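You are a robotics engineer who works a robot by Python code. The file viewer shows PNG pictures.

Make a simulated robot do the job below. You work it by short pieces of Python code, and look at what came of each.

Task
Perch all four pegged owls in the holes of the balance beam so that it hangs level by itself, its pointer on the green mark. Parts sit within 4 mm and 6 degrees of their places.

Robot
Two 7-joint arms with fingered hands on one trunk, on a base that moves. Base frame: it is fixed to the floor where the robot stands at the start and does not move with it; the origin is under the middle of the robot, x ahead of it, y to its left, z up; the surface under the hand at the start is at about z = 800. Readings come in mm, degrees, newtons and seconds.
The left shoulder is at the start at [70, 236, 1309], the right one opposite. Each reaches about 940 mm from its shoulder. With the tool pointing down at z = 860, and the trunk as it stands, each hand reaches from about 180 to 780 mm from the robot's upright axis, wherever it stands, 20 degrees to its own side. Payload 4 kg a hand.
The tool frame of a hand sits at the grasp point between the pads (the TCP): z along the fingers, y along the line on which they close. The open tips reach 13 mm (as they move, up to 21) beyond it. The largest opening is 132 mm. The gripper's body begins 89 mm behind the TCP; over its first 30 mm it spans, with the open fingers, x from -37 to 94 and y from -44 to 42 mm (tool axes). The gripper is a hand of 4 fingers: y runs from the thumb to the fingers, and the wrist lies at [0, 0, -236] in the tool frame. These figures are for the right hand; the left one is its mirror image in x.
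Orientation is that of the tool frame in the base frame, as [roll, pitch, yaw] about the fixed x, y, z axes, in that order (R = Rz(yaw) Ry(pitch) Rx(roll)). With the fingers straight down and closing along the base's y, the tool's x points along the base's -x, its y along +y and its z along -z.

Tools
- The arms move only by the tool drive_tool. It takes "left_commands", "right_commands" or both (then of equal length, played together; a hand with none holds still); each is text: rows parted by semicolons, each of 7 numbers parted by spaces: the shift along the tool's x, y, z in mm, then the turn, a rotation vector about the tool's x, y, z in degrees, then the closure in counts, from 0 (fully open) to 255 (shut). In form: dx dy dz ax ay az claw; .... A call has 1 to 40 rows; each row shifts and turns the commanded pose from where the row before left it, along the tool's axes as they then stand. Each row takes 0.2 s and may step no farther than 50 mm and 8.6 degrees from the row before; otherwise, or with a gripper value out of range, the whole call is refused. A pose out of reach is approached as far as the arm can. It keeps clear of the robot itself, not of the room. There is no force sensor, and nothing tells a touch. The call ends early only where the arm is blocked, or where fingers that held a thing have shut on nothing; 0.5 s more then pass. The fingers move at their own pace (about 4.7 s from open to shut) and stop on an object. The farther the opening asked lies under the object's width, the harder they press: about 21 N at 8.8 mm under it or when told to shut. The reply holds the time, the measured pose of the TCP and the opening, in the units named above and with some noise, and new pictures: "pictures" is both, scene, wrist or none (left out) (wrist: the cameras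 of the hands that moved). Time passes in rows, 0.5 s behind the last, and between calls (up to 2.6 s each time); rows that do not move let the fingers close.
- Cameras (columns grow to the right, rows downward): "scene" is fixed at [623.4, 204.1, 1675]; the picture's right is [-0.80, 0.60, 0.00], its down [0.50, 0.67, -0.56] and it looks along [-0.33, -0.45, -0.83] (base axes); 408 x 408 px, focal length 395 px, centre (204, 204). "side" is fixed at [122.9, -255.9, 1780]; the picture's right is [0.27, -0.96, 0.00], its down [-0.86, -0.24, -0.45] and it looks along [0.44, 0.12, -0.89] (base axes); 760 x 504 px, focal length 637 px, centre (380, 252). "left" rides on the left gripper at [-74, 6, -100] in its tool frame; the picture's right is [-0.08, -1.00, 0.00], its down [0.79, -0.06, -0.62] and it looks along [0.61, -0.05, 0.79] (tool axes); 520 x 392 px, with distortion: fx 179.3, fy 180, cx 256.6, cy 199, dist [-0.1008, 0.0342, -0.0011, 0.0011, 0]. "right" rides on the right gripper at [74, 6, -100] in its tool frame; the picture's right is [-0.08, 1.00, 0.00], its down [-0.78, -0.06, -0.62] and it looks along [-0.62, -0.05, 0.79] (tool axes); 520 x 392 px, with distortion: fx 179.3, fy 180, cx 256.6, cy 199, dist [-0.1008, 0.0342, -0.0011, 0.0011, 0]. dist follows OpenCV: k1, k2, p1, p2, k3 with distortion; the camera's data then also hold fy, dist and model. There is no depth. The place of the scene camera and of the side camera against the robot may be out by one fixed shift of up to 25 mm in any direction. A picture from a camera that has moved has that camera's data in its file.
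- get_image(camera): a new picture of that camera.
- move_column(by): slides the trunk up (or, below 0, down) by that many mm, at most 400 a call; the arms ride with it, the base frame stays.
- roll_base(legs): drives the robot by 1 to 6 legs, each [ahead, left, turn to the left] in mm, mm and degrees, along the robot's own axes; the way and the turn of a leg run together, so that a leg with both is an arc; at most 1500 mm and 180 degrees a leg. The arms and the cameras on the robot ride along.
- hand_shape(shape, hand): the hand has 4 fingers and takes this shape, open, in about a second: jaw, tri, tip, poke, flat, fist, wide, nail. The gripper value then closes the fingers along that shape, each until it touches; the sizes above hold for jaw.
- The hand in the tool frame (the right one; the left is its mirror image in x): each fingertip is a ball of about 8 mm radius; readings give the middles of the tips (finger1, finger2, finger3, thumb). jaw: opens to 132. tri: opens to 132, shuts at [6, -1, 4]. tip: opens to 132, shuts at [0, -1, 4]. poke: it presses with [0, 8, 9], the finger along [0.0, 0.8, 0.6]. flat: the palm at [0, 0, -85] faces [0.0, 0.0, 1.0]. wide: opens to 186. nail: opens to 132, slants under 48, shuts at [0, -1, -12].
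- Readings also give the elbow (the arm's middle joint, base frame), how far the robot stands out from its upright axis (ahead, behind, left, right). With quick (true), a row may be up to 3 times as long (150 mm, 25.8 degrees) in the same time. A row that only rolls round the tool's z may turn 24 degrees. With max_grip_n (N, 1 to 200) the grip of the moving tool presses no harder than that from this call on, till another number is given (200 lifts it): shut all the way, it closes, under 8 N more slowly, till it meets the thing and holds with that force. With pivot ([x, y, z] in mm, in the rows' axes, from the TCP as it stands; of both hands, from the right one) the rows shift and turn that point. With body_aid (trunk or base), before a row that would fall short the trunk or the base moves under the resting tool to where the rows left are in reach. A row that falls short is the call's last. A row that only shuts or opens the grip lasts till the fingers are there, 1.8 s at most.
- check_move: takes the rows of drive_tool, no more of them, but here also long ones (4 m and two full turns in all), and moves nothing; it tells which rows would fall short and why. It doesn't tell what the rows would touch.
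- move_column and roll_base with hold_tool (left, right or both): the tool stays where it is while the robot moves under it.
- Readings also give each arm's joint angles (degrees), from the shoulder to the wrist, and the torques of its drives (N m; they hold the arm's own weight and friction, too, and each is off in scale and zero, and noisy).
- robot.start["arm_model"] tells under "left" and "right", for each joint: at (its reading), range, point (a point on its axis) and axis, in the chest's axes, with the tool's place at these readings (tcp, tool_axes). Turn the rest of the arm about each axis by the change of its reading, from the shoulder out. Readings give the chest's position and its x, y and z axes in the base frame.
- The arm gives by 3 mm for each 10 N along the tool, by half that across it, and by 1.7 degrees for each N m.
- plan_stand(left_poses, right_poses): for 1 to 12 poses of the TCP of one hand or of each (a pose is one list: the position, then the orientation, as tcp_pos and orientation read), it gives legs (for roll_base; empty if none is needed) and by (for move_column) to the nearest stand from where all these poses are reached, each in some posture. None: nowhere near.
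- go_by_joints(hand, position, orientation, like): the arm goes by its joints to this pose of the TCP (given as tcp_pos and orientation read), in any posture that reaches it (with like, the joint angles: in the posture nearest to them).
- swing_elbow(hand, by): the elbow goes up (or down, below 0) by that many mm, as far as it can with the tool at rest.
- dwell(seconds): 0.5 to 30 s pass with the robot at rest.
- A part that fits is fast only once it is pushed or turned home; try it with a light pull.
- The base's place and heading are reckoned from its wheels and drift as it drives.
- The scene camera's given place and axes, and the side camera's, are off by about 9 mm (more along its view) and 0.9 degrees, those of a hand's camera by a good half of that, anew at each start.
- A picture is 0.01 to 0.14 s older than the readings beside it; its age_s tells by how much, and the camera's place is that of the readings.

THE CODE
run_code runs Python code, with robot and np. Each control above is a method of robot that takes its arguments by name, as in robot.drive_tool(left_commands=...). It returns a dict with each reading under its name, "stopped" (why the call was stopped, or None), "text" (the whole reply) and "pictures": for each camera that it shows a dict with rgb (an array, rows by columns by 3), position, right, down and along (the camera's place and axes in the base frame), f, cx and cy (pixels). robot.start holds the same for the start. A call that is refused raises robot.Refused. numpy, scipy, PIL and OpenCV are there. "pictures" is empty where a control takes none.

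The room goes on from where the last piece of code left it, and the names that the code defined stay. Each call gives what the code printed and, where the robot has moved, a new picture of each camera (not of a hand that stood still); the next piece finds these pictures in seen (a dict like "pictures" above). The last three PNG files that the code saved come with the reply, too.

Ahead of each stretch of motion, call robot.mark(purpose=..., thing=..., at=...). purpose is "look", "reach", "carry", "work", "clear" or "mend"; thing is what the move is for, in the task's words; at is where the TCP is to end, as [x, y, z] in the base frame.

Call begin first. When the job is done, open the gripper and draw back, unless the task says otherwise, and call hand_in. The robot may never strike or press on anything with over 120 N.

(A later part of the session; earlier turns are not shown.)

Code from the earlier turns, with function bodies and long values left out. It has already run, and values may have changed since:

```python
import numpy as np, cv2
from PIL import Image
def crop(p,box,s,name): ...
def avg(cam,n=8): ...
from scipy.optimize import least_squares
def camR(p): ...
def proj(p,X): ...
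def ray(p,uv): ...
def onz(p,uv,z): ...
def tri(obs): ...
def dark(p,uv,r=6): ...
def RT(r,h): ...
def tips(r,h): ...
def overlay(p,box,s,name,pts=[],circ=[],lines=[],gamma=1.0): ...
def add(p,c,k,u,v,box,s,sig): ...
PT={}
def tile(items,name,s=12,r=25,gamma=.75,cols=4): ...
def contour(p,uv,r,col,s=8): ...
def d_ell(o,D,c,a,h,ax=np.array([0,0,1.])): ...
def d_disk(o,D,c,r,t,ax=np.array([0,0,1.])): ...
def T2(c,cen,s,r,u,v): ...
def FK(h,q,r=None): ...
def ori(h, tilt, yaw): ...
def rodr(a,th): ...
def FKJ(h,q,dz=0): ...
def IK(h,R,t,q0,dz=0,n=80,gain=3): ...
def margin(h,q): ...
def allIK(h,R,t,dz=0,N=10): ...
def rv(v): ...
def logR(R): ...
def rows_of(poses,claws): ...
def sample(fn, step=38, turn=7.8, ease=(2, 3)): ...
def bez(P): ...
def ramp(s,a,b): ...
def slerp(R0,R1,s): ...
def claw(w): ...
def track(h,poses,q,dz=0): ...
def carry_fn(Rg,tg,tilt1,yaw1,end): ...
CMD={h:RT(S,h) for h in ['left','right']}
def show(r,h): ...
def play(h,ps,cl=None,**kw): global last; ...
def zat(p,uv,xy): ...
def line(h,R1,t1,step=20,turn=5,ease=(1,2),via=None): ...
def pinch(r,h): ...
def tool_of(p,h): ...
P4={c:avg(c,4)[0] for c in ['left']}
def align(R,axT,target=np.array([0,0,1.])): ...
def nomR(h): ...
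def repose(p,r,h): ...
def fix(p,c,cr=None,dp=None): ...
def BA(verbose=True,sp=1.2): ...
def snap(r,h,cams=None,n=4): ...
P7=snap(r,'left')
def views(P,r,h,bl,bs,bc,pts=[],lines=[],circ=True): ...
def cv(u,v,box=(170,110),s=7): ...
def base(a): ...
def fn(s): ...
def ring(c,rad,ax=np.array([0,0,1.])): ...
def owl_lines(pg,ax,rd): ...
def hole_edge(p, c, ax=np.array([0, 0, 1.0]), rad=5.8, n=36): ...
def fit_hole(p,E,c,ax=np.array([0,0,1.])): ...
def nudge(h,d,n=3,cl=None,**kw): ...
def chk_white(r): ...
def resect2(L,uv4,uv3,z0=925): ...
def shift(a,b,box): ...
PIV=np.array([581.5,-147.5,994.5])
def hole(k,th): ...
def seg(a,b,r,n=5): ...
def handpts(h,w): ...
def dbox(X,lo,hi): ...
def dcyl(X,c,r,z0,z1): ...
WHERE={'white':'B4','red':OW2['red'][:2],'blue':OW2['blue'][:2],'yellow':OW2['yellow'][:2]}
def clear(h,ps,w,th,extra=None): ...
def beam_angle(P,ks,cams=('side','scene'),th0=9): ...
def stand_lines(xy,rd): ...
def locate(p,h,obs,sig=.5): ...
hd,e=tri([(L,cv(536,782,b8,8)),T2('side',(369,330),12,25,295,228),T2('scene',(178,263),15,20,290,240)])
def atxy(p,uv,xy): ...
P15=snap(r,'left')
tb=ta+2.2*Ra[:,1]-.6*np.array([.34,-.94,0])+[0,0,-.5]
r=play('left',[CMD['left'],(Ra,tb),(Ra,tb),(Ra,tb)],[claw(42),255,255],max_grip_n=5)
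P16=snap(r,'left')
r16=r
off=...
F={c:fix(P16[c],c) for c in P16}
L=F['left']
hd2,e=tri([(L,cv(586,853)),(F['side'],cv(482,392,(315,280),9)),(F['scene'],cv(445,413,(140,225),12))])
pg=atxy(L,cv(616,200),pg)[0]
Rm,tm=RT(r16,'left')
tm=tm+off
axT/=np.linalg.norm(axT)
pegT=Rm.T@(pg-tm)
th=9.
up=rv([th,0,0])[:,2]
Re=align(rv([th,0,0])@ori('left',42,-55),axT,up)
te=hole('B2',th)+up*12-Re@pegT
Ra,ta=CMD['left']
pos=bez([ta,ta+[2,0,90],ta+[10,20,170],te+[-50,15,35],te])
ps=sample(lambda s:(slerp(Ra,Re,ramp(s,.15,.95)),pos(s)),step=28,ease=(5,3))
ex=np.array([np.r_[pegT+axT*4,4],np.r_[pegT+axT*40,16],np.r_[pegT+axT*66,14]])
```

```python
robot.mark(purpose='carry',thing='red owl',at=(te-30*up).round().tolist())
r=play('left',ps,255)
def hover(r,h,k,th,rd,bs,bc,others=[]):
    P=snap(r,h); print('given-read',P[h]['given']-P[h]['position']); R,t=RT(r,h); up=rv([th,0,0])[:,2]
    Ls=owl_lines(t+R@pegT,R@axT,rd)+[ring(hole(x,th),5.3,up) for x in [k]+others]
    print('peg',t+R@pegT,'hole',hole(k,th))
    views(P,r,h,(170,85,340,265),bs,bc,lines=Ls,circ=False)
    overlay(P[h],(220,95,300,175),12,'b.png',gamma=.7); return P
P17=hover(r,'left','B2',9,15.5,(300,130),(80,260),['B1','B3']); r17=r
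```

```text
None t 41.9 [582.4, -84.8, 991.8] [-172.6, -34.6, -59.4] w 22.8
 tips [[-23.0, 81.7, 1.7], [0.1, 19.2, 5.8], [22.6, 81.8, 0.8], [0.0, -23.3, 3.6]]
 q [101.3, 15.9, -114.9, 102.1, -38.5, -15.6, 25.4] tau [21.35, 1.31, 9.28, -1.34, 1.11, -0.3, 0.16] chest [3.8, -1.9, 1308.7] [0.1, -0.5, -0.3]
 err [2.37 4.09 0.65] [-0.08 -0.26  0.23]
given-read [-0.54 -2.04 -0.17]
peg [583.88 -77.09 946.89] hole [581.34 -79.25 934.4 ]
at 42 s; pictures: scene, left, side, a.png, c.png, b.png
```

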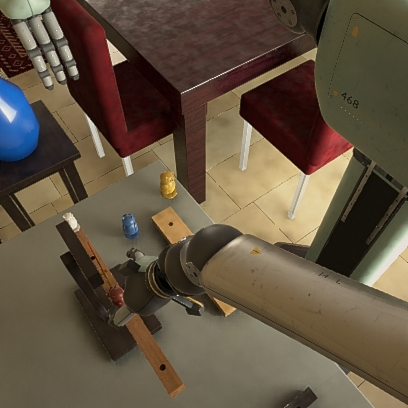

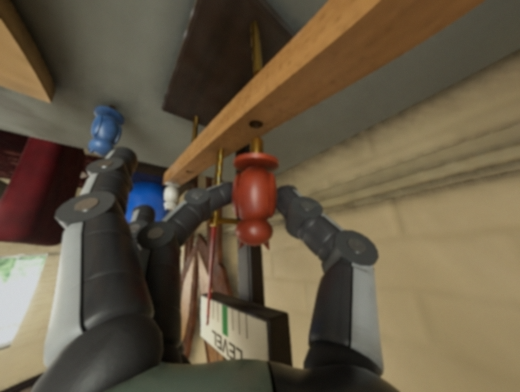

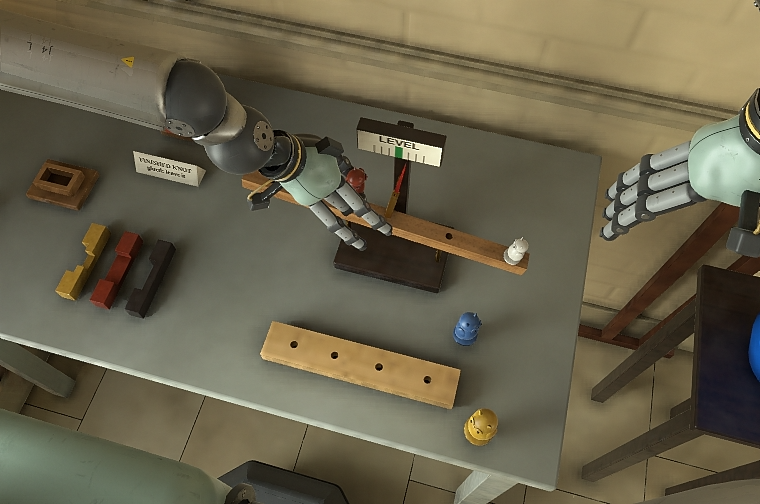

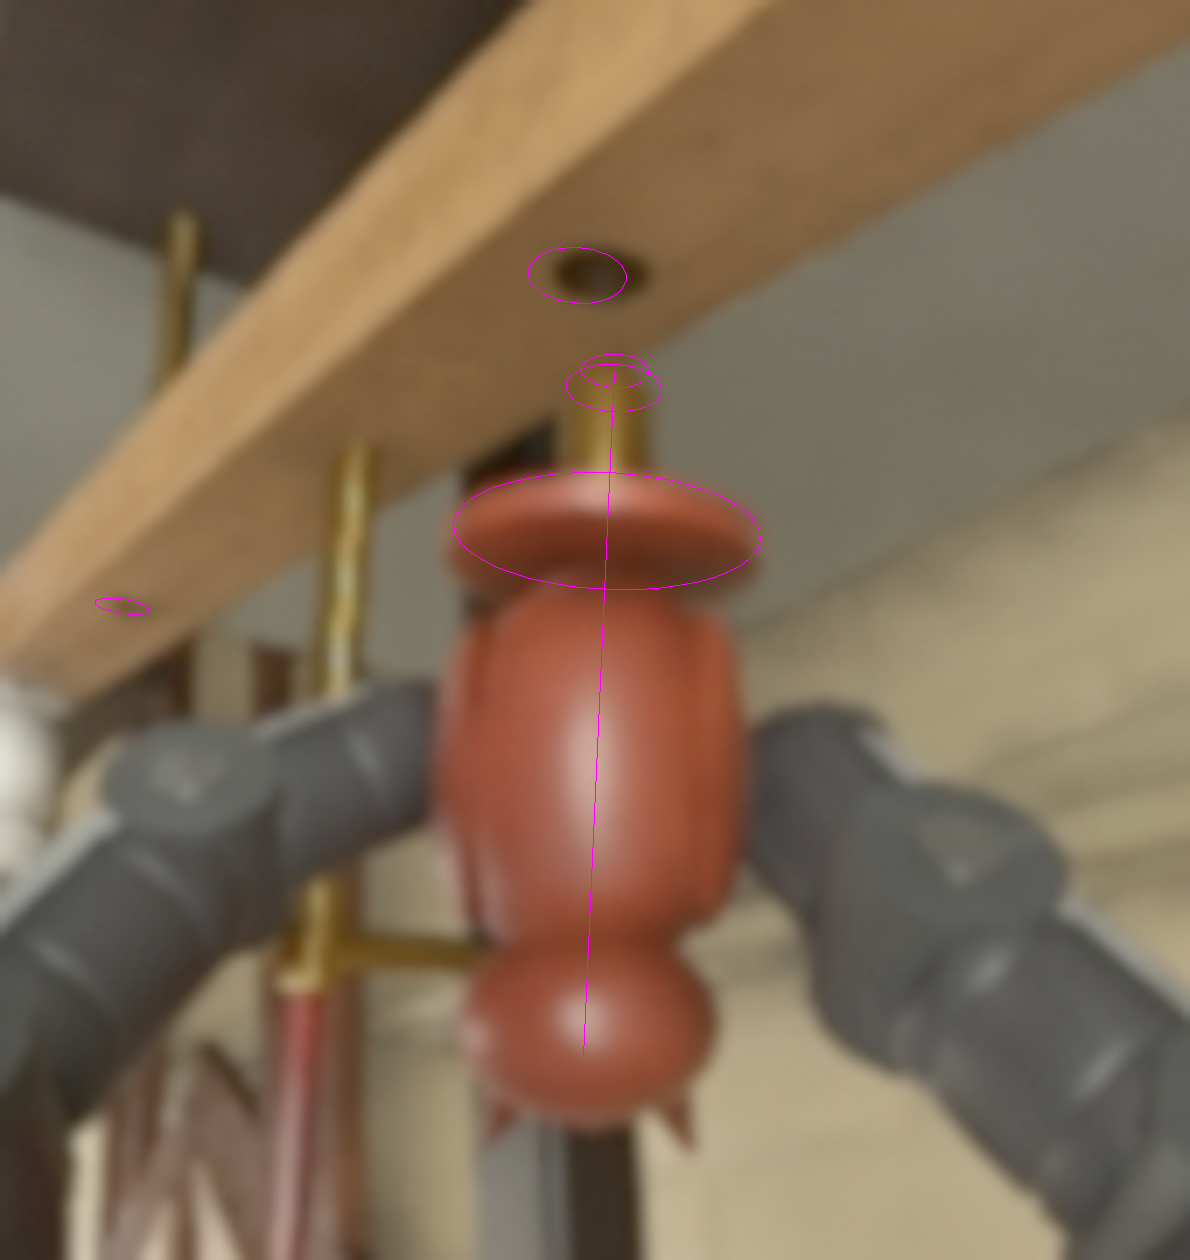

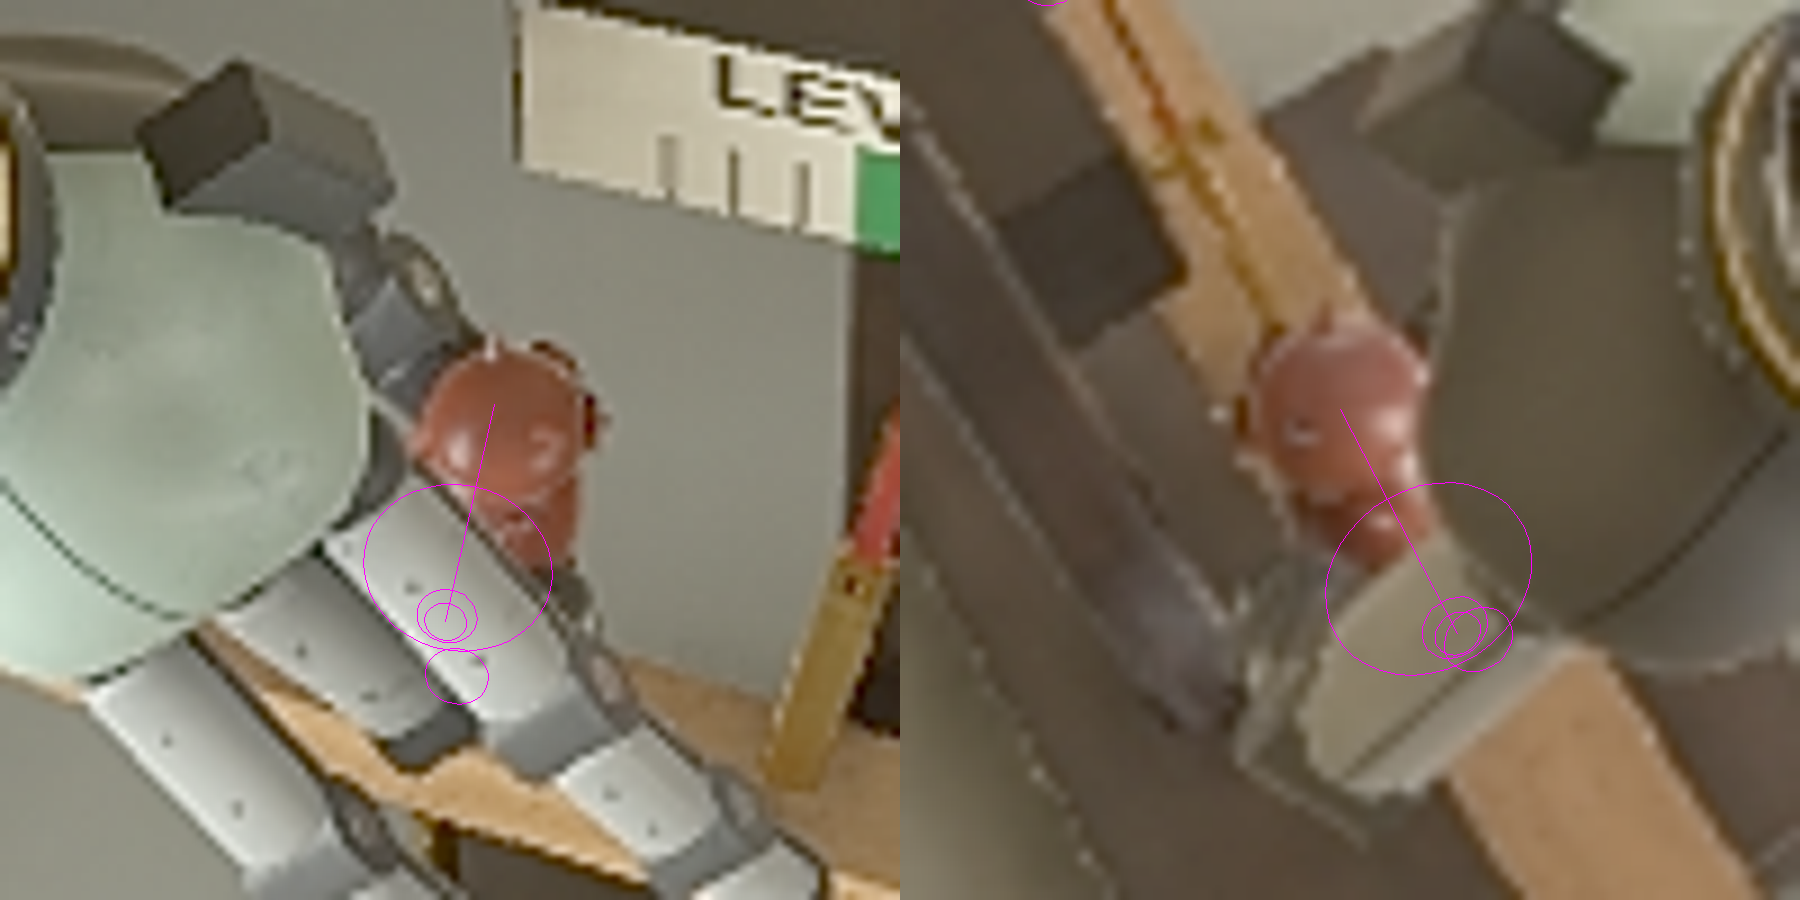

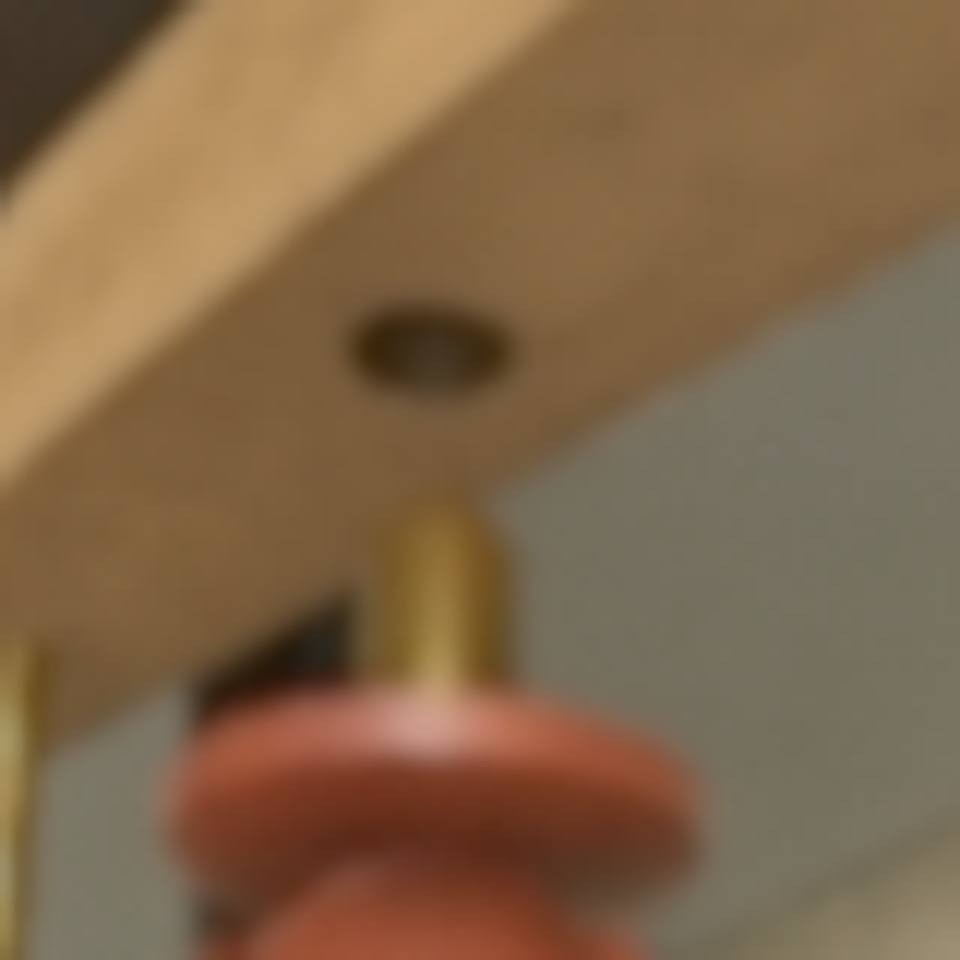

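```python
def upd_inhand(P,r,h,uvpeg,uvhead,Lh):
    global pegT,axT
    L=fix(P[h],h,dp=np.zeros(6)); R,t=RT(r,h); o=L['position']; new=[]
    for X,uv in [(pegT,uvpeg),(pegT+Lh*axT,uvhead)]:
        new.append(R.T@(o+ray(L,uv)*np.linalg.norm(t+R@X-o)-t))
    pegT=new[0]; axT=(new[1]-new[0])/np.linalg.norm(new[1]-new[0]); print('in hand',pegT,axT)
def offset(P,r,h,k,th,obs,heads,Lh):
    R,t=RT(r,h); up=rv([th,0,0])[:,2]; p=P[h]
    def tf(x,X): return p['position']+x[:3]+rv(x[3:])@(t+R@X-p['position'])
    for use in ['hand','fixed','both']:
        def f(x):
            q=fix(p,h,dp=x); e=[x/np.array([3,3,2,.15,.15,.15])]
            if use!='fixed': e+=[(proj(q,X)[0]-uv)/s for X,uv,s in obs]
            if use!='hand': e+=[(proj(fix(P[c],c),tf(x,pegT+Lh*axT))[0]-uv)/.5 for c,uv in heads.items()]
            return np.concatenate(e)
        s=least_squares(f,np.zeros(6)); d=hole(k,th)-tf(s.x,pegT); hgt=-d@up; lat=d+hgt*up
        print(use,'dp',s.x[:3],'lateral',lat,'height',round(hgt,2),'res',s.fun[6:].round(1))
    print('axis',R@axT,up); return lat,hgt
b7=(170,85)
upd_inhand(P17,r17,'left',cv(613,371,b7),cv(590,1029,b7),67)
def onbeam(X,th): return PIV+rv([th,0,0])@(np.array(X)-PIV)
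lat,hgt=offset(P17,r17,'left','B2',9,[(hole('B2',9),cv(432,353,(220,95),12),.25),(hole('B3',9),cv(125,607,b7),.5),(onbeam([581.4,-147.5,924.3],9),cv(357,448,b7),.8)],{'side':cv(504,422,(300,130),9),'scene':cv(444,405,(80,260),12)},67)
```

```text
in hand [-30.36  -0.64  34.02] [ 0.67 -0.02 -0.74]
hand dp [-1.28 -2.81 -1.25] lateral [-1.23 -1.1  -0.17] height 11.2 res [-0.1 -0.2  1.5  0.2 -1.3  0.3]
fixed dp [-1.13 -2.3  -0.01] lateral [-1.24 -1.68 -0.27] height 12.33 res [-0.1 -0.1  0.   0.1]
both dp [-1.38 -2.63 -0.98] lateral [-1.11 -1.33 -0.21] height 11.39 res [-0.3 -0.3  1.6  0.1 -1.2  0.2  0.2  0.9  0.2  0.3]
axis [ 0.   -0.15  0.99] [ 0.   -0.16  0.99]
at 42 s; pictures: none, as the robot has not moved
```

```python
r=nudge('left',lat*.9-up*(hgt-2))
P18=hover(r,'left','B2',9,15.5,(300,130),(80,260),['B1','B3']); r18=r
print(shift(P17['side'],P18['side'],(346,167,368,186)),shift(P17['scene'],P18['scene'],(107,284,126,303)),shift(P17['left'],P18['left'],(230,160,280,250)))
```

```text
None t 42.9 [579.6, -87.3, 980.8] [-172.8, -34.3, -59.5] w 22.8
 tips [[-23.0, 81.7, 1.7], [0.1, 19.2, 5.8], [22.6, 81.8, 0.8], [0.0, -23.3, 3.6]]
 q [100.7, 15.2, -116.2, 101.7, -37.2, -16.4, 25.3] tau [21.52, 1.14, 9.28, -1.29, 1.18, -0.31, 0.16] chest [3.7, -1.9, 1309.2] [0.1, -0.5, -0.3]
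 err [ 0.56  1.32 -0.89] [0.1  0.04 0.02]
given-read [ 1.22 -0.4  -0.44]
peg [580.72 -79.55 935.87] hole [581.34 -79.25 934.4 ]
(array([0.4, 5.9]), 0.8303080201148987) (array([2. , 1.5]), 0.8549026250839233) (array([0.5, 0.3]), 0.9395102858543396)
at 43 s; pictures: scene, left, side, a.png, c.png, b.png
```

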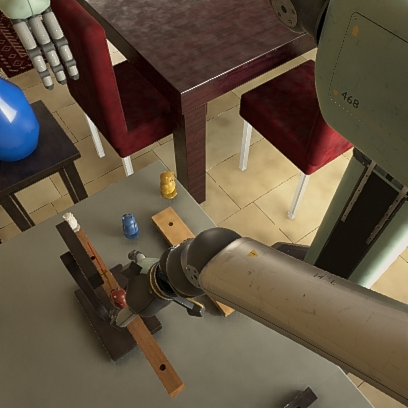

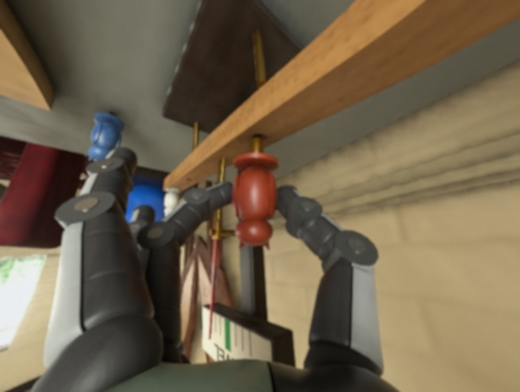

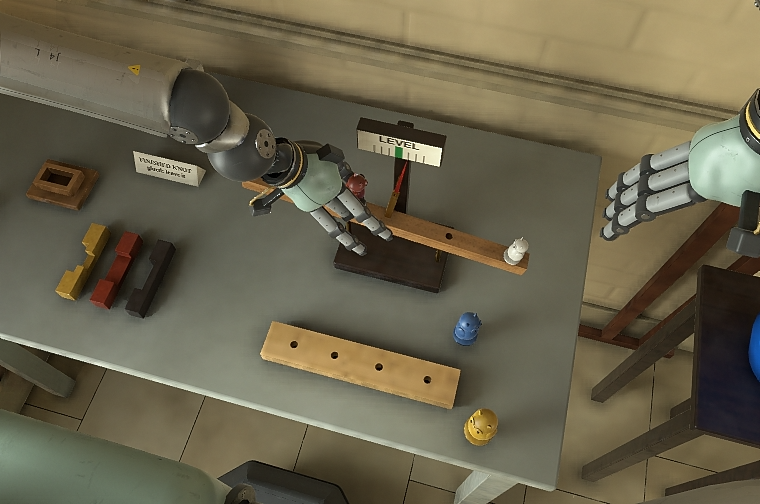

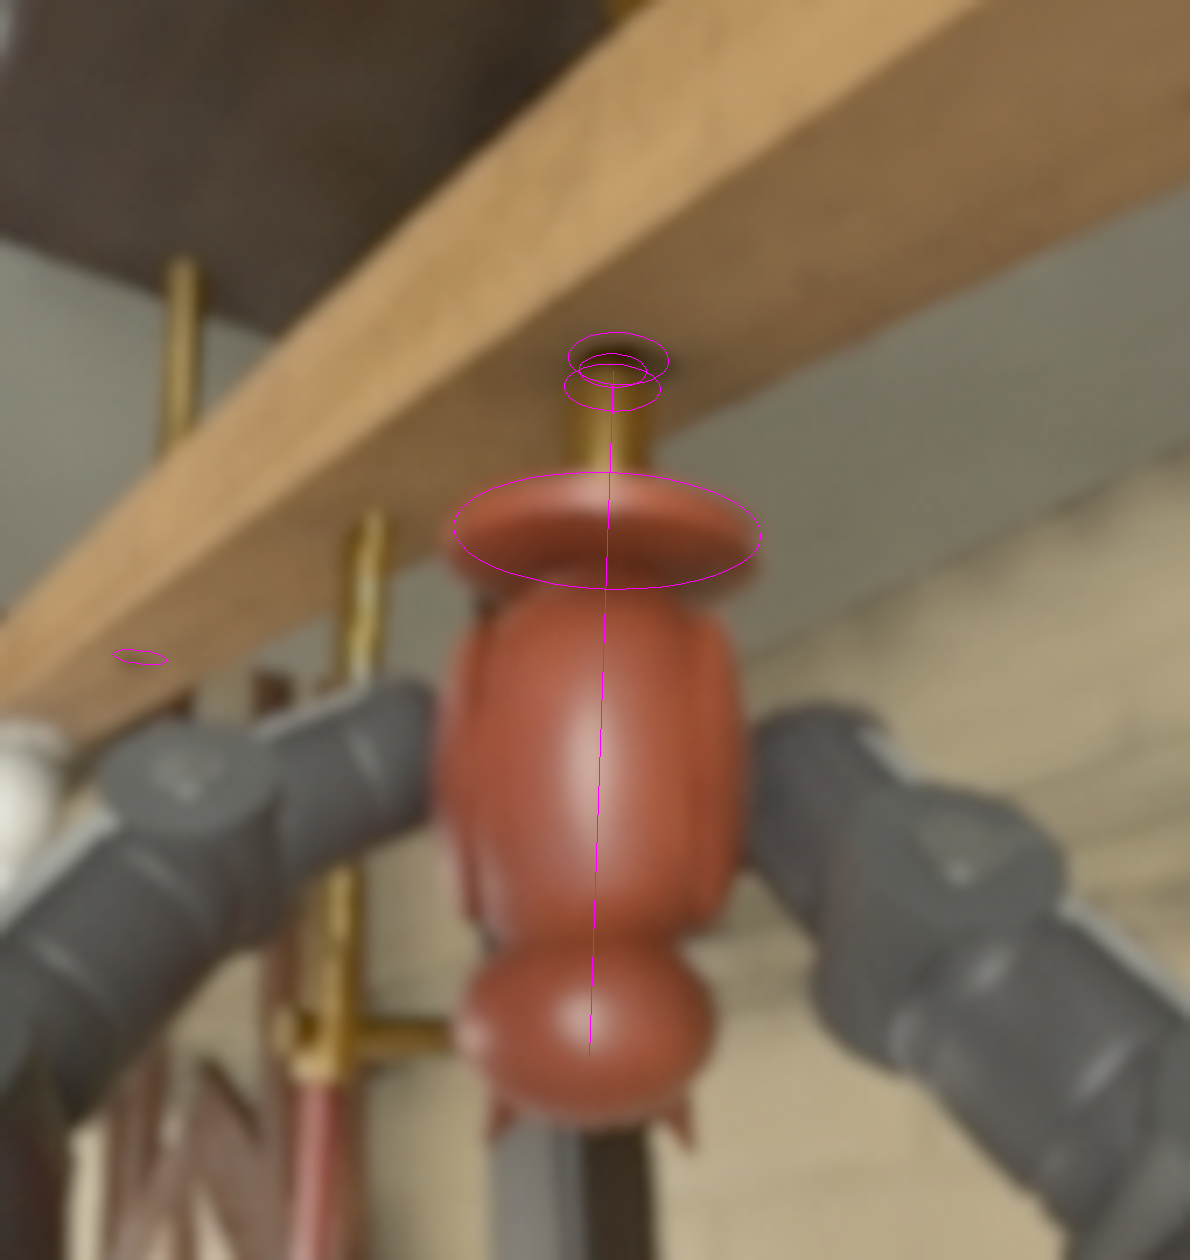

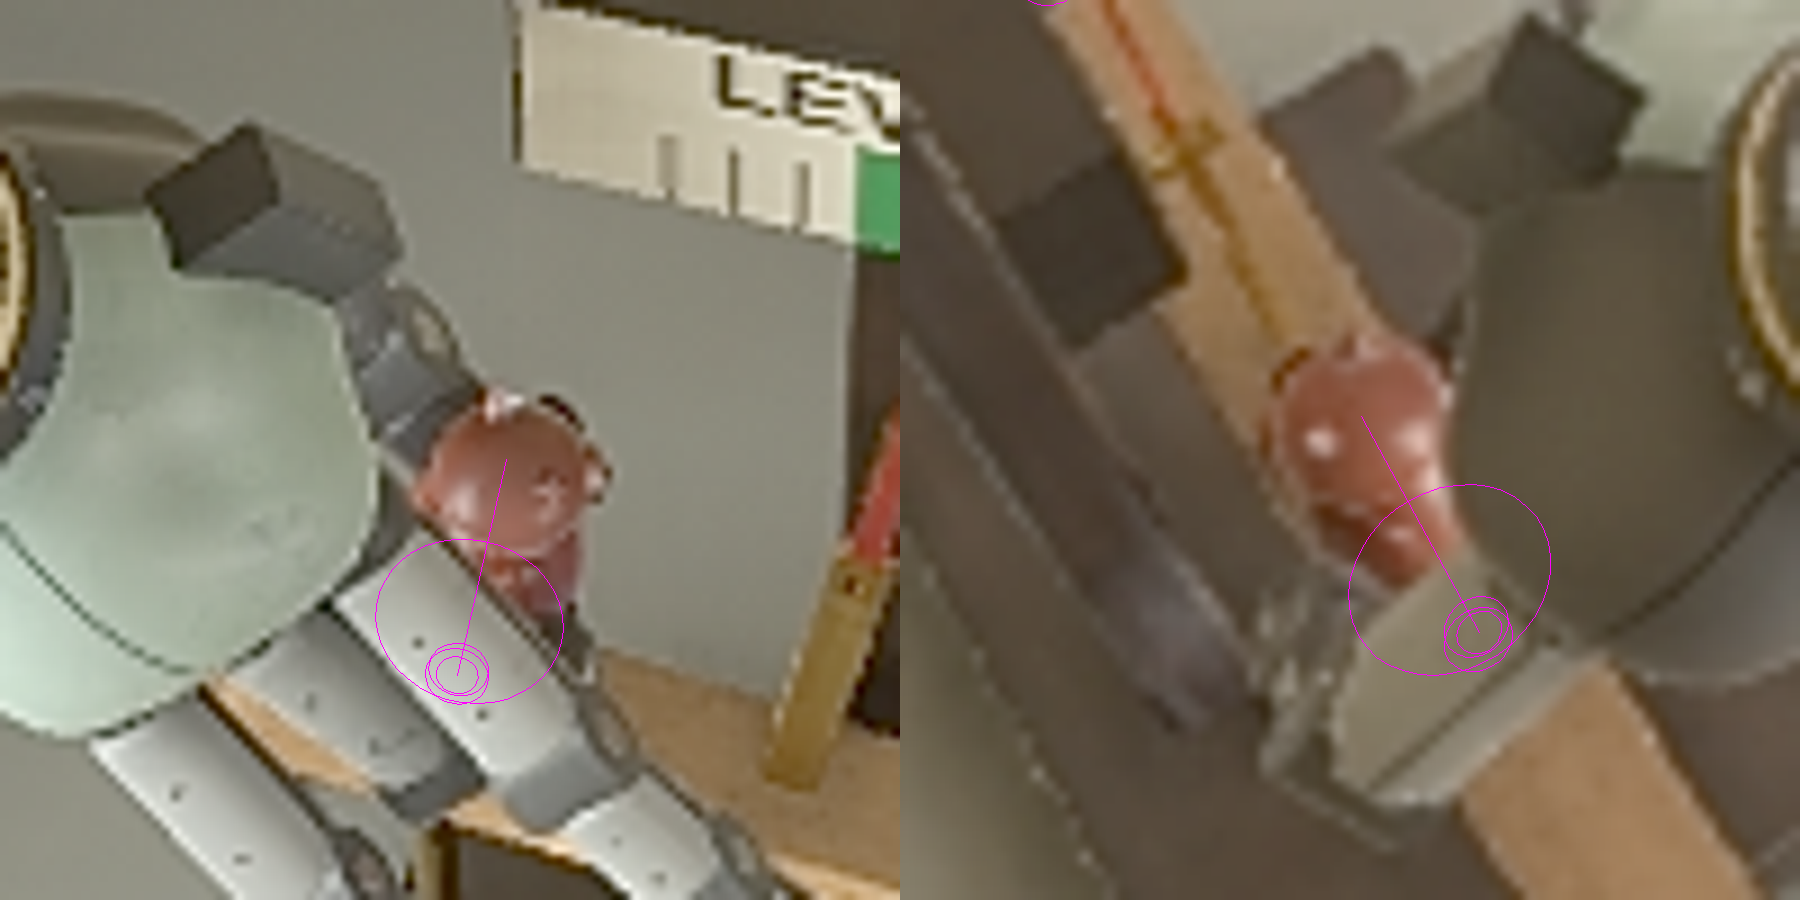

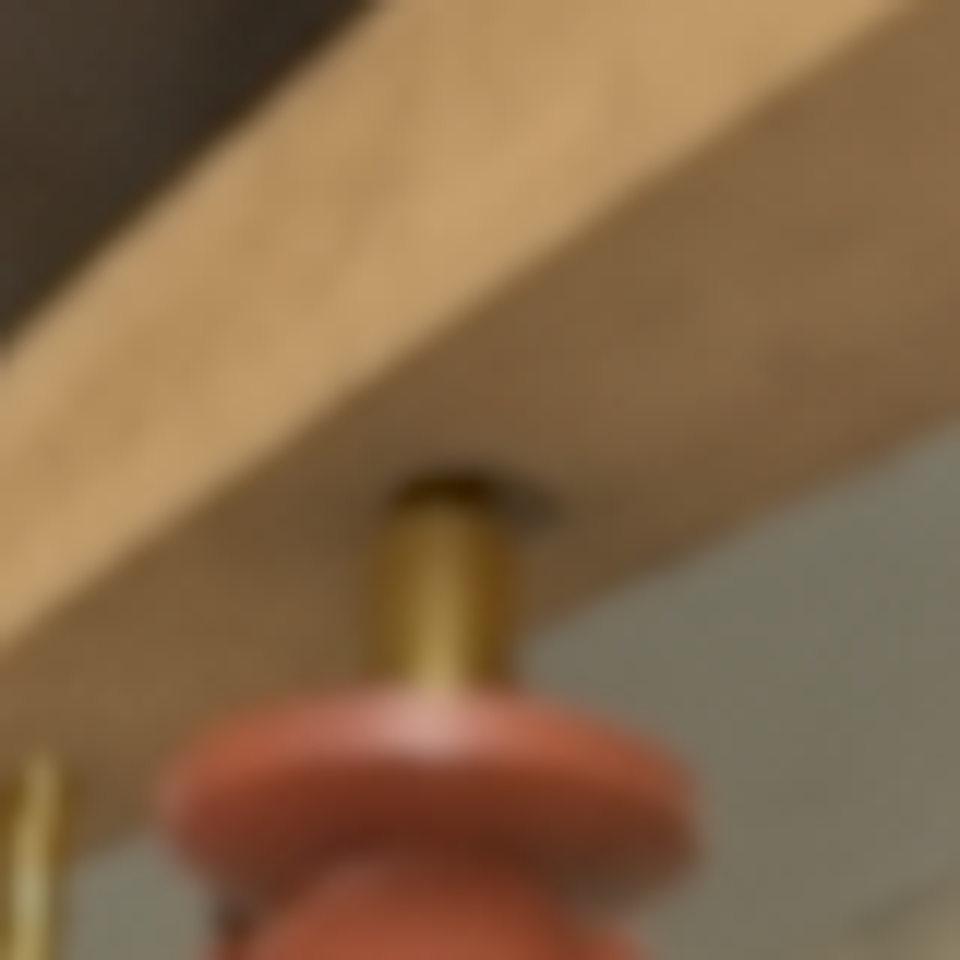

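```python
lat,hgt=offset(P18,r18,'left','B2',9,[(hole('B2',9),cv(472,512,(220,95),12),.3),(hole('B3',9),cv(137,661,b7),.5),(onbeam([581.4,-147.5,924.3],9),cv(376,517,b7),.8)],{'side':cv(504,422,(300,130),9)+[.5,5.9],'scene':cv(444,405,(80,260),12)+[1.9,1.5]},67)
```

```text
hand dp [-0.76 -0.35 -0.96] lateral [1.25 0.48 0.08] height 0.63 res [ 0.  -0.4  1.4  0.1 -1.8  1. ]
fixed dp [-0.4  -0.72 -0.59] lateral [1.03 0.86 0.14] height 1.02 res [-0.  -0.2  0.1 -0.1]
both dp [-0.43 -0.7  -1.24] lateral [0.96 0.88 0.14] height 0.4 res [ 0.1 -0.5  1.3  0.2 -1.8  1.  -0.1  0.2  0.2  0.3]
axis [ 0.01 -0.15  0.99] [ 0.   -0.16  0.99]
at 43 s; pictures: none, as the robot has not moved
```

```python
def insert(h,lat,depths):
    Ra,ta=CMD[h]; return play(h,[CMD[h]]+[(Ra,ta+lat-up*d) for d in depths])
r=insert('left',np.array([.9,.7,.1]),[0,2,5.5,8.5])
P=snap(r,'left'); ang=beam_angle(P,['B3'],['side']); print(ang)
overlay(P['left'],(200,95,320,255),6,'b.png',gamma=.7)
if abs(ang[0][2]-9)<1:
    r=insert('left',np.zeros(3),[3,6.5,9]); P=snap(r,'left'); print(beam_angle(P,['B3'],['side']))
    overlay(P['left'],(200,95,320,255),6,'a.png',gamma=.7)
```

```text
None t 44.2 [580.1, -85.3, 973.0] [-172.7, -34.6, -59.5] w 22.7
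 tips [[-23.0, 81.7, 1.7], [-0.2, 18.0, 6.8], [22.6, 81.8, 0.8], [0.0, -23.3, 3.6]]
 q [99.8, 15.3, -116.5, 101.2, -36.5, -16.7, 24.5] tau [19.82, 0.35, 8.48, -1.79, 0.81, -0.21, 0.13] chest [3.5, -2.0, 1309.2] [0.1, -0.5, -0.3]
 err [ 0.16  1.29 -0.39] [-0.12 -0.19  0.07]
[('side', 'B3', 3.97, array([0.01, 0.04]))]
at 44 s; pictures: scene, left, side, b.png
```

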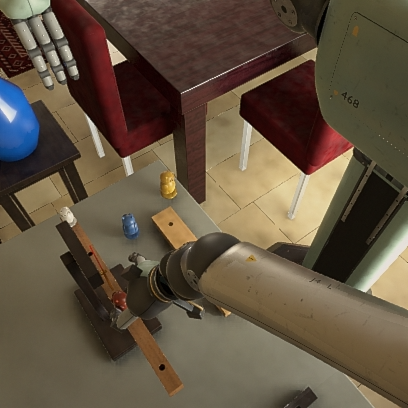

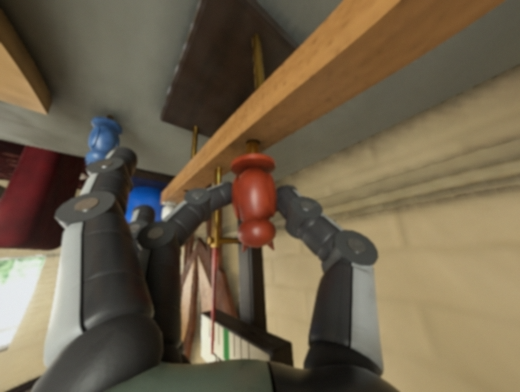

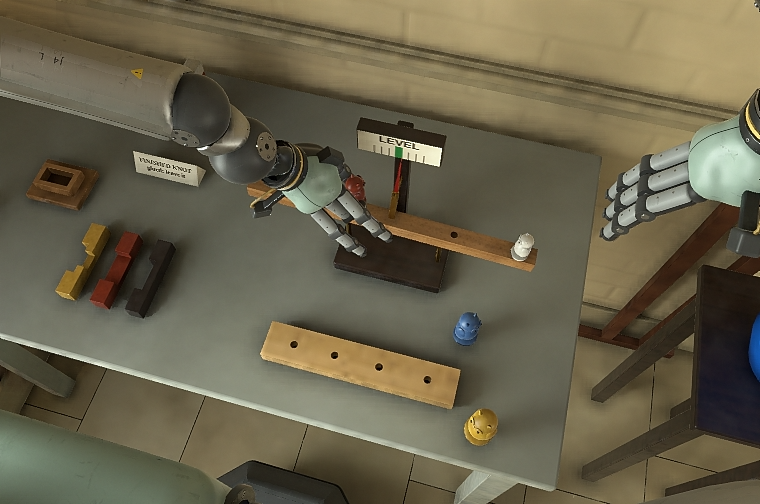

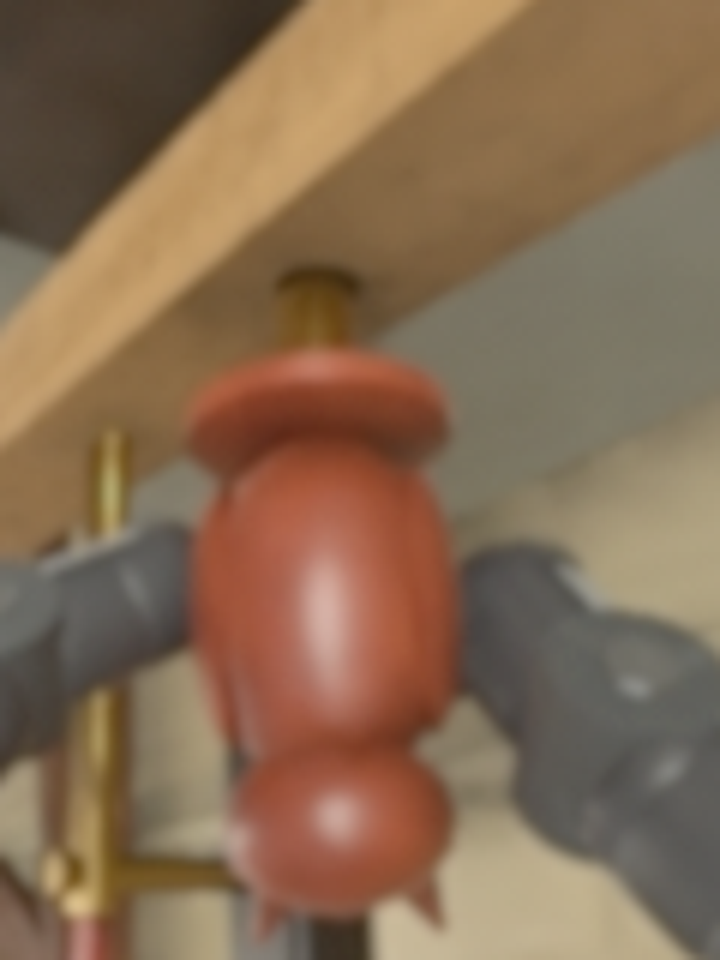

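```python
P19=hover(r,'left','B2',3.97,15.5,(300,130),(80,260),['B1','B3']); r19=r
print(shift(P18['side'],P19['side'],(346,173,368,192)),shift(P18['scene'],P19['scene'],(109,285,128,304)))
```

```text
given-read [ 1.26 -1.77  1.8 ]
peg [581.39 -77.72 928.05] hole [581.34 -84.78 928.64]
(array([-2.3,  0.9]), 0.5633487701416016) (array([1.1, 3.3]), 0.7632688283920288)
at 44 s; pictures: a.png, c.png, b.png
```

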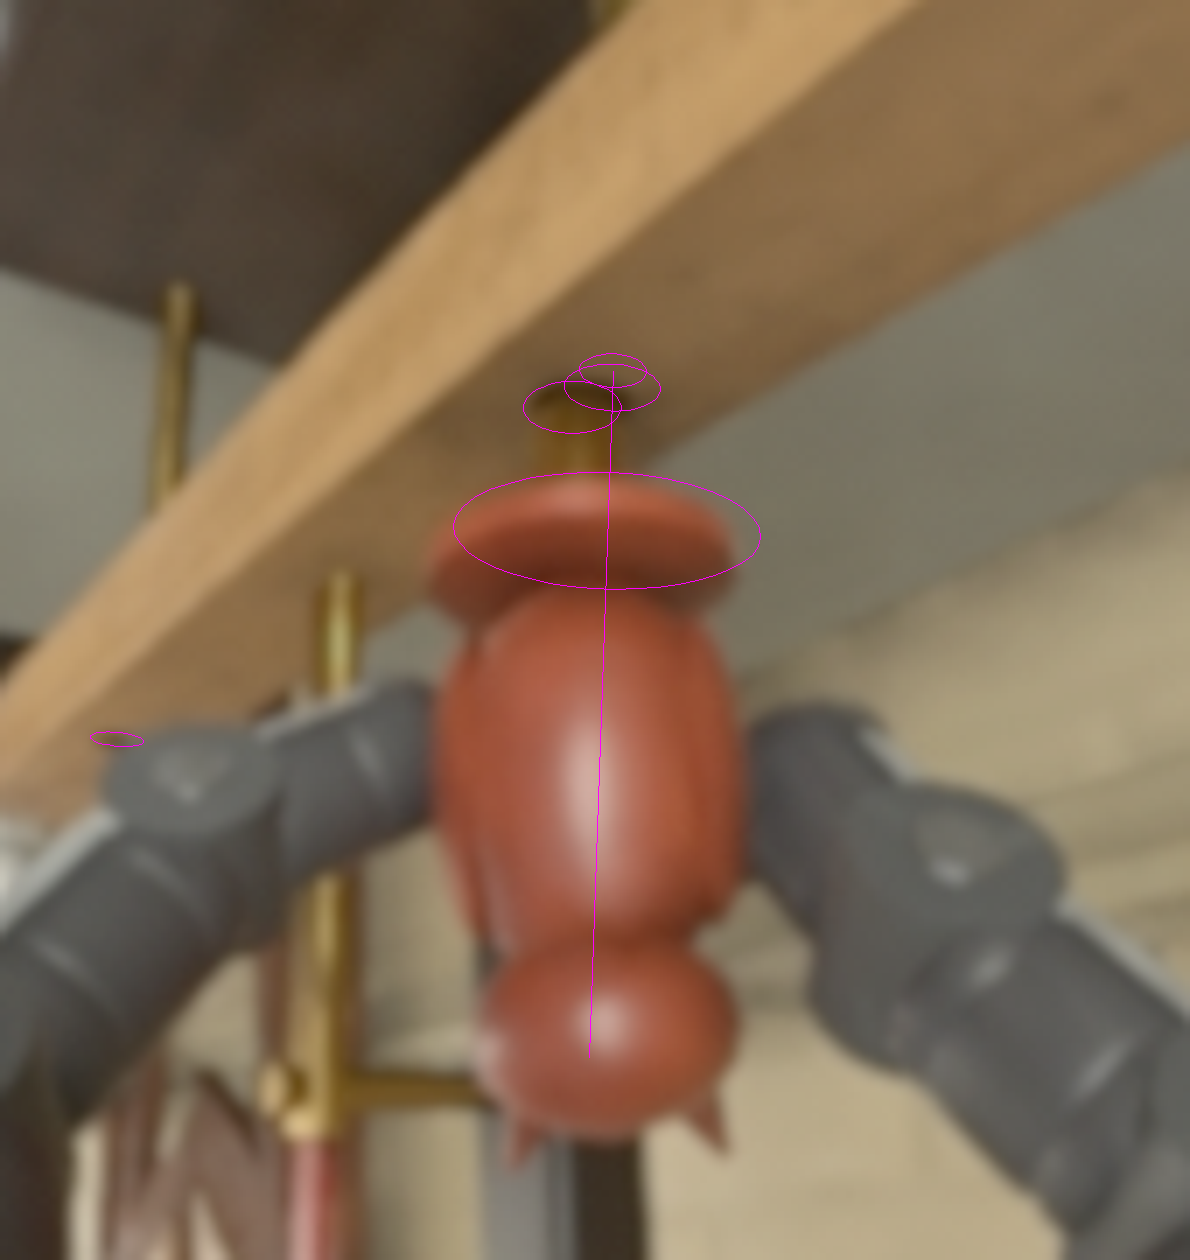

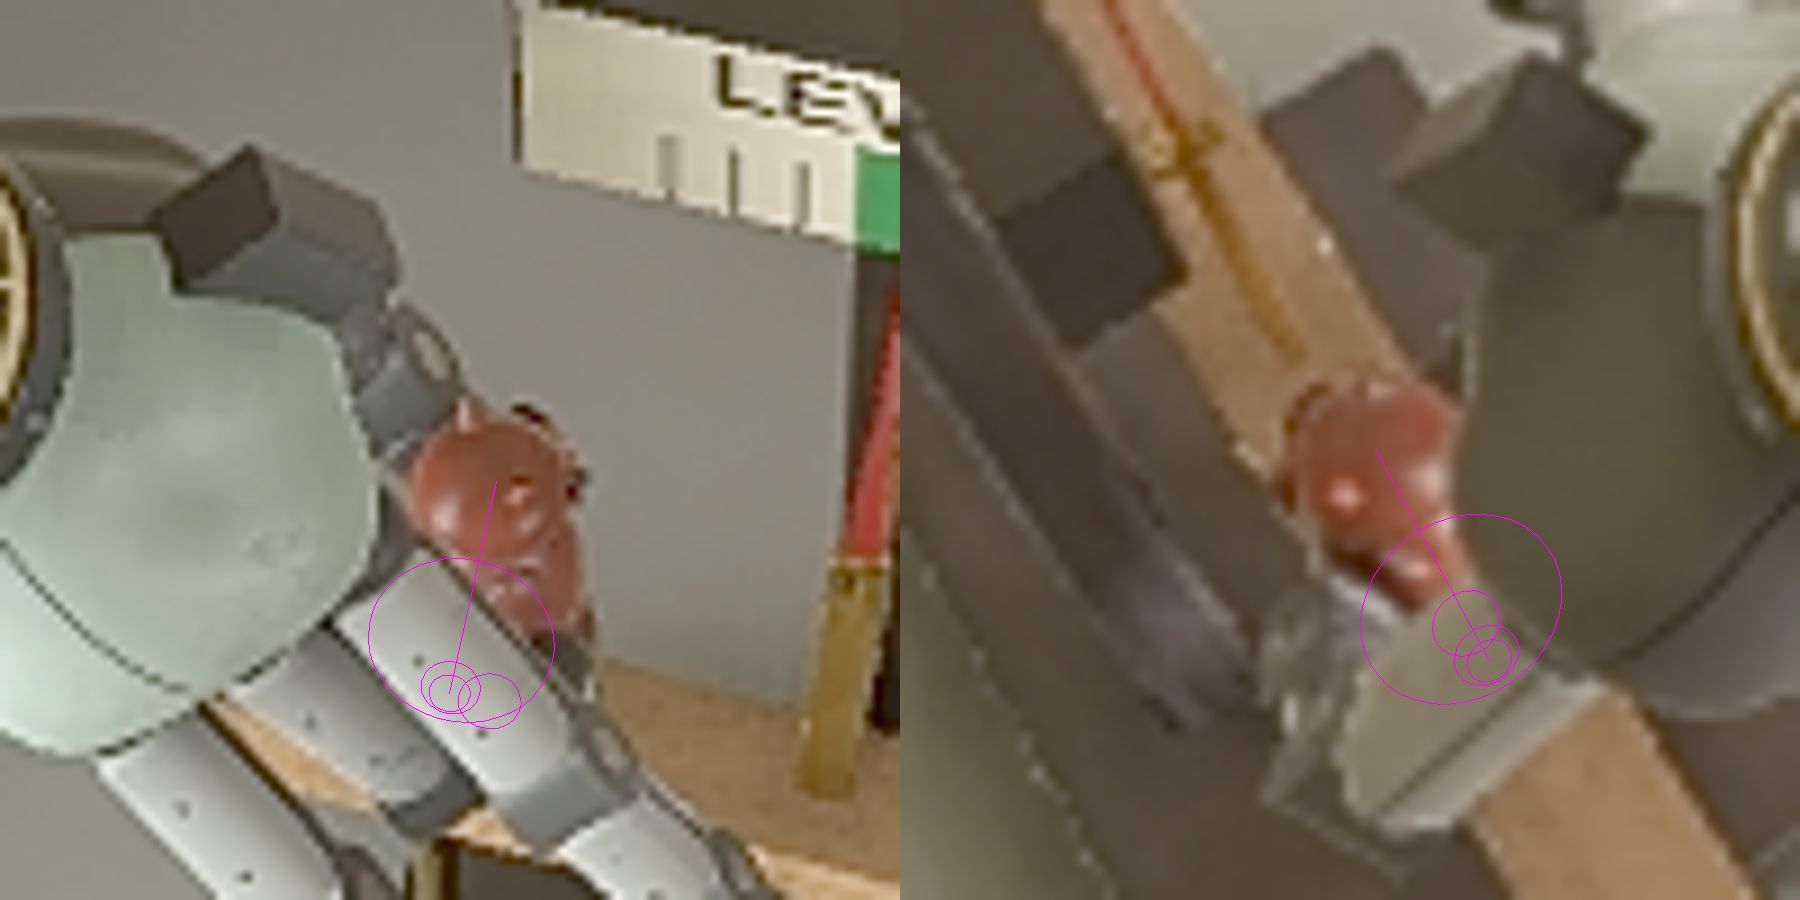

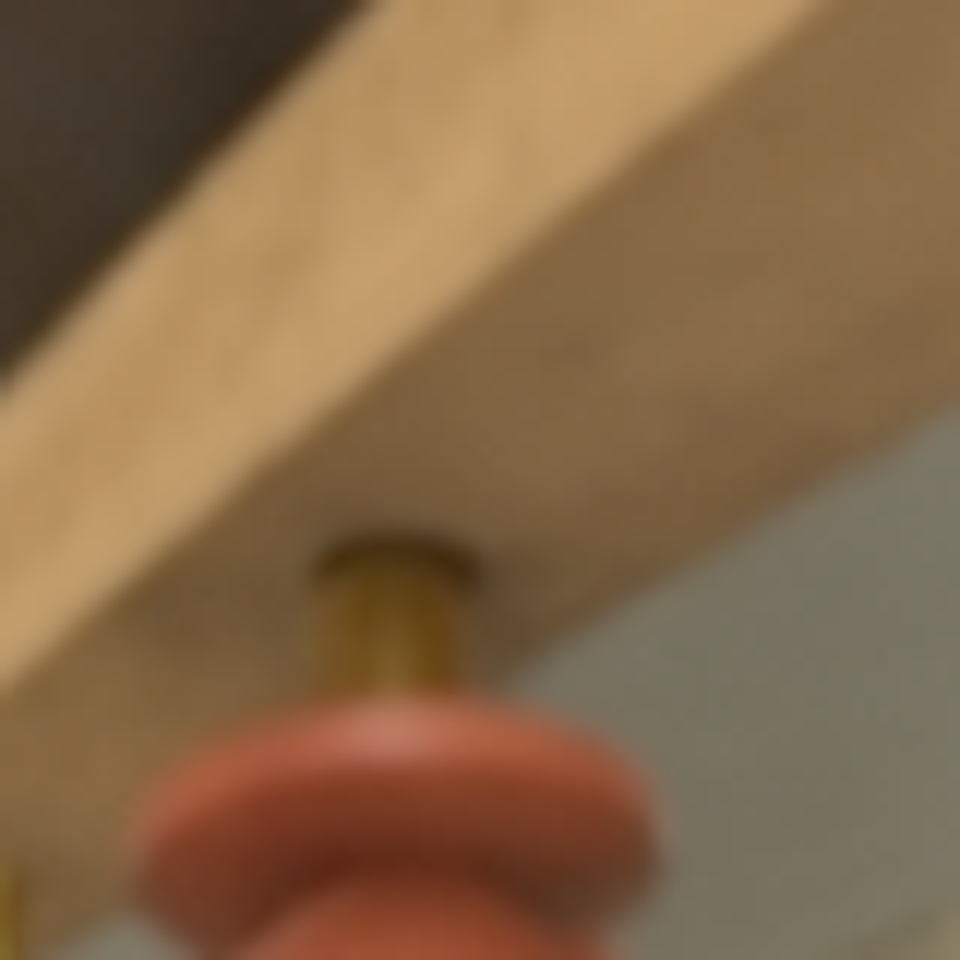

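```python
from scipy.ndimage import map_coordinates, gaussian_filter
def prof(p,u,v0,v1,w=1.5):
    v=np.arange(v0,v1,.5); g=p['rgb'].astype(float).mean(2)
    return v,np.mean([map_coordinates(g,[v-.5,np.full_like(v,u+du-.5)],order=3) for du in (-w,0,w)],0)
for n,P,u in [('17',P17,257),('18',P18,257.5),('19',P19,252.5)]:
    v,g=prof(P['left'],u,118 if n=='17' else 130,160); print(n,' '.join('%.1f:%d'%(a,b) for a,b in zip(v,g)))
def sharp(p,box,s=14,sig=1.1,it=25):
    a=p['rgb'].astype(float)[box[1]-8:box[3]+8,box[0]-8:box[2]+8]+1; y=a.mean(2); e=y.copy()
    for i in range(it): e*=gaussian_filter(y/gaussian_filter(e,sig),sig)
    a=np.clip(a*(e/y)[...,None],0,255)[8:-8,8:-8]; a=np.clip(255*(a/170)**.8,0,255).astype(np.uint8)
    return cv2.resize(a,None,fx=s,fy=s,interpolation=cv2.INTER_CUBIC)
Image.fromarray(np.hstack([sharp(P['left'],(228,115,284,180),10) for P in (P17,P18,P19)])).save('a.png')
Image.fromarray(np.hstack([sharp(P['left'],(232,130,284,190),10) for P in (P4,P7,P15)])).save('b.png')
Image.fromarray(np.hstack([sharp(P['left'],(222,130,292,260),9,it=10) for P in (P18,P19)])).save('c.png')
```

```text
17 118.0:64 118.5:63 119.0:61 119.5:57 120.0:51 120.5:44 121.0:36 121.5:29 122.0:25 122.5:23 123.0:23 123.5:23 124.0:24 124.5:25 125.0:26 125.5:27 126.0:28 126.5:30 127.0:33 127.5:38 128.0:43 128.5:48 129.0:53 129.5:56 130.0:58 130.5:59 131.0:59 131.5:59 132.0:58 132.5:58 133.0:58 133.5:58 134.0:57 134.5:56 135.0:56 135.5:55 136.0:54 136.5:54 137.0:55 137.5:56 138.0:58 138.5:59 139.0:61 139.5:63 140.0:64 140.5:66 141.0:67 141.5:68 142.0:68 142.5:69 143.0:70 143.5:72 144.0:72 144.5:73 145.0:74 145.5:75 146.0:76 146.5:76 147.0:77 147.5:78 148.0:80 148.5:81 149.0:83 149.5:85 150.0:87 150.5:90 151.0:93 151.5:98 152.0:105 152.5:111 153.0:118 153.5:124 154.0:129 154.5:133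 155.0:135 155.5:134 156.0:132 156.5:126 157.0:116 157.5:103 158.0:87 158.5:73 159.0:60 159.5:51
18 130.0:55 130.5:55 131.0:55 131.5:54 132.0:53 132.5:51 133.0:47 133.5:41 134.0:34 134.5:26 135.0:19 135.5:14 136.0:14 136.5:18 137.0:24 137.5:31 138.0:38 138.5:43 139.0:47 139.5:50 140.0:52 140.5:53 141.0:55 141.5:57 142.0:59 142.5:61 143.0:63 143.5:64 144.0:66 144.5:68 145.0:70 145.5:71 146.0:72 146.5:73 147.0:74 147.5:75 148.0:76 148.5:77 149.0:78 149.5:80 150.0:82 150.5:85 151.0:88 151.5:93 152.0:99 152.5:106 153.0:112 153.5:118 154.0:123 154.5:126 155.0:129 155.5:129 156.0:127 156.5:121 157.0:112 157.5:99 158.0:85 158.5:71 159.0:59 159.5:51
19 130.0:62 130.5:62 131.0:62 131.5:61 132.0:61 132.5:61 133.0:60 133.5:59 134.0:58 134.5:58 135.0:57 135.5:57 136.0:56 136.5:56 137.0:55 137.5:54 138.0:51 138.5:47 139.0:41 139.5:35 140.0:29 140.5:25 141.0:24 141.5:25 142.0:27 142.5:30 143.0:32 143.5:34 144.0:35 144.5:36 145.0:37 145.5:38 146.0:39 146.5:40 147.0:42 147.5:43 148.0:45 148.5:46 149.0:48 149.5:49 150.0:50 150.5:51 151.0:52 151.5:54 152.0:58 152.5:63 153.0:71 153.5:79 154.0:87 154.5:94 155.0:100 155.5:103 156.0:105 156.5:104 157.0:101 157.5:95 158.0:87 158.5:78 159.0:68 159.5:60
at 44 s; pictures: a.png, b.png, c.png
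```

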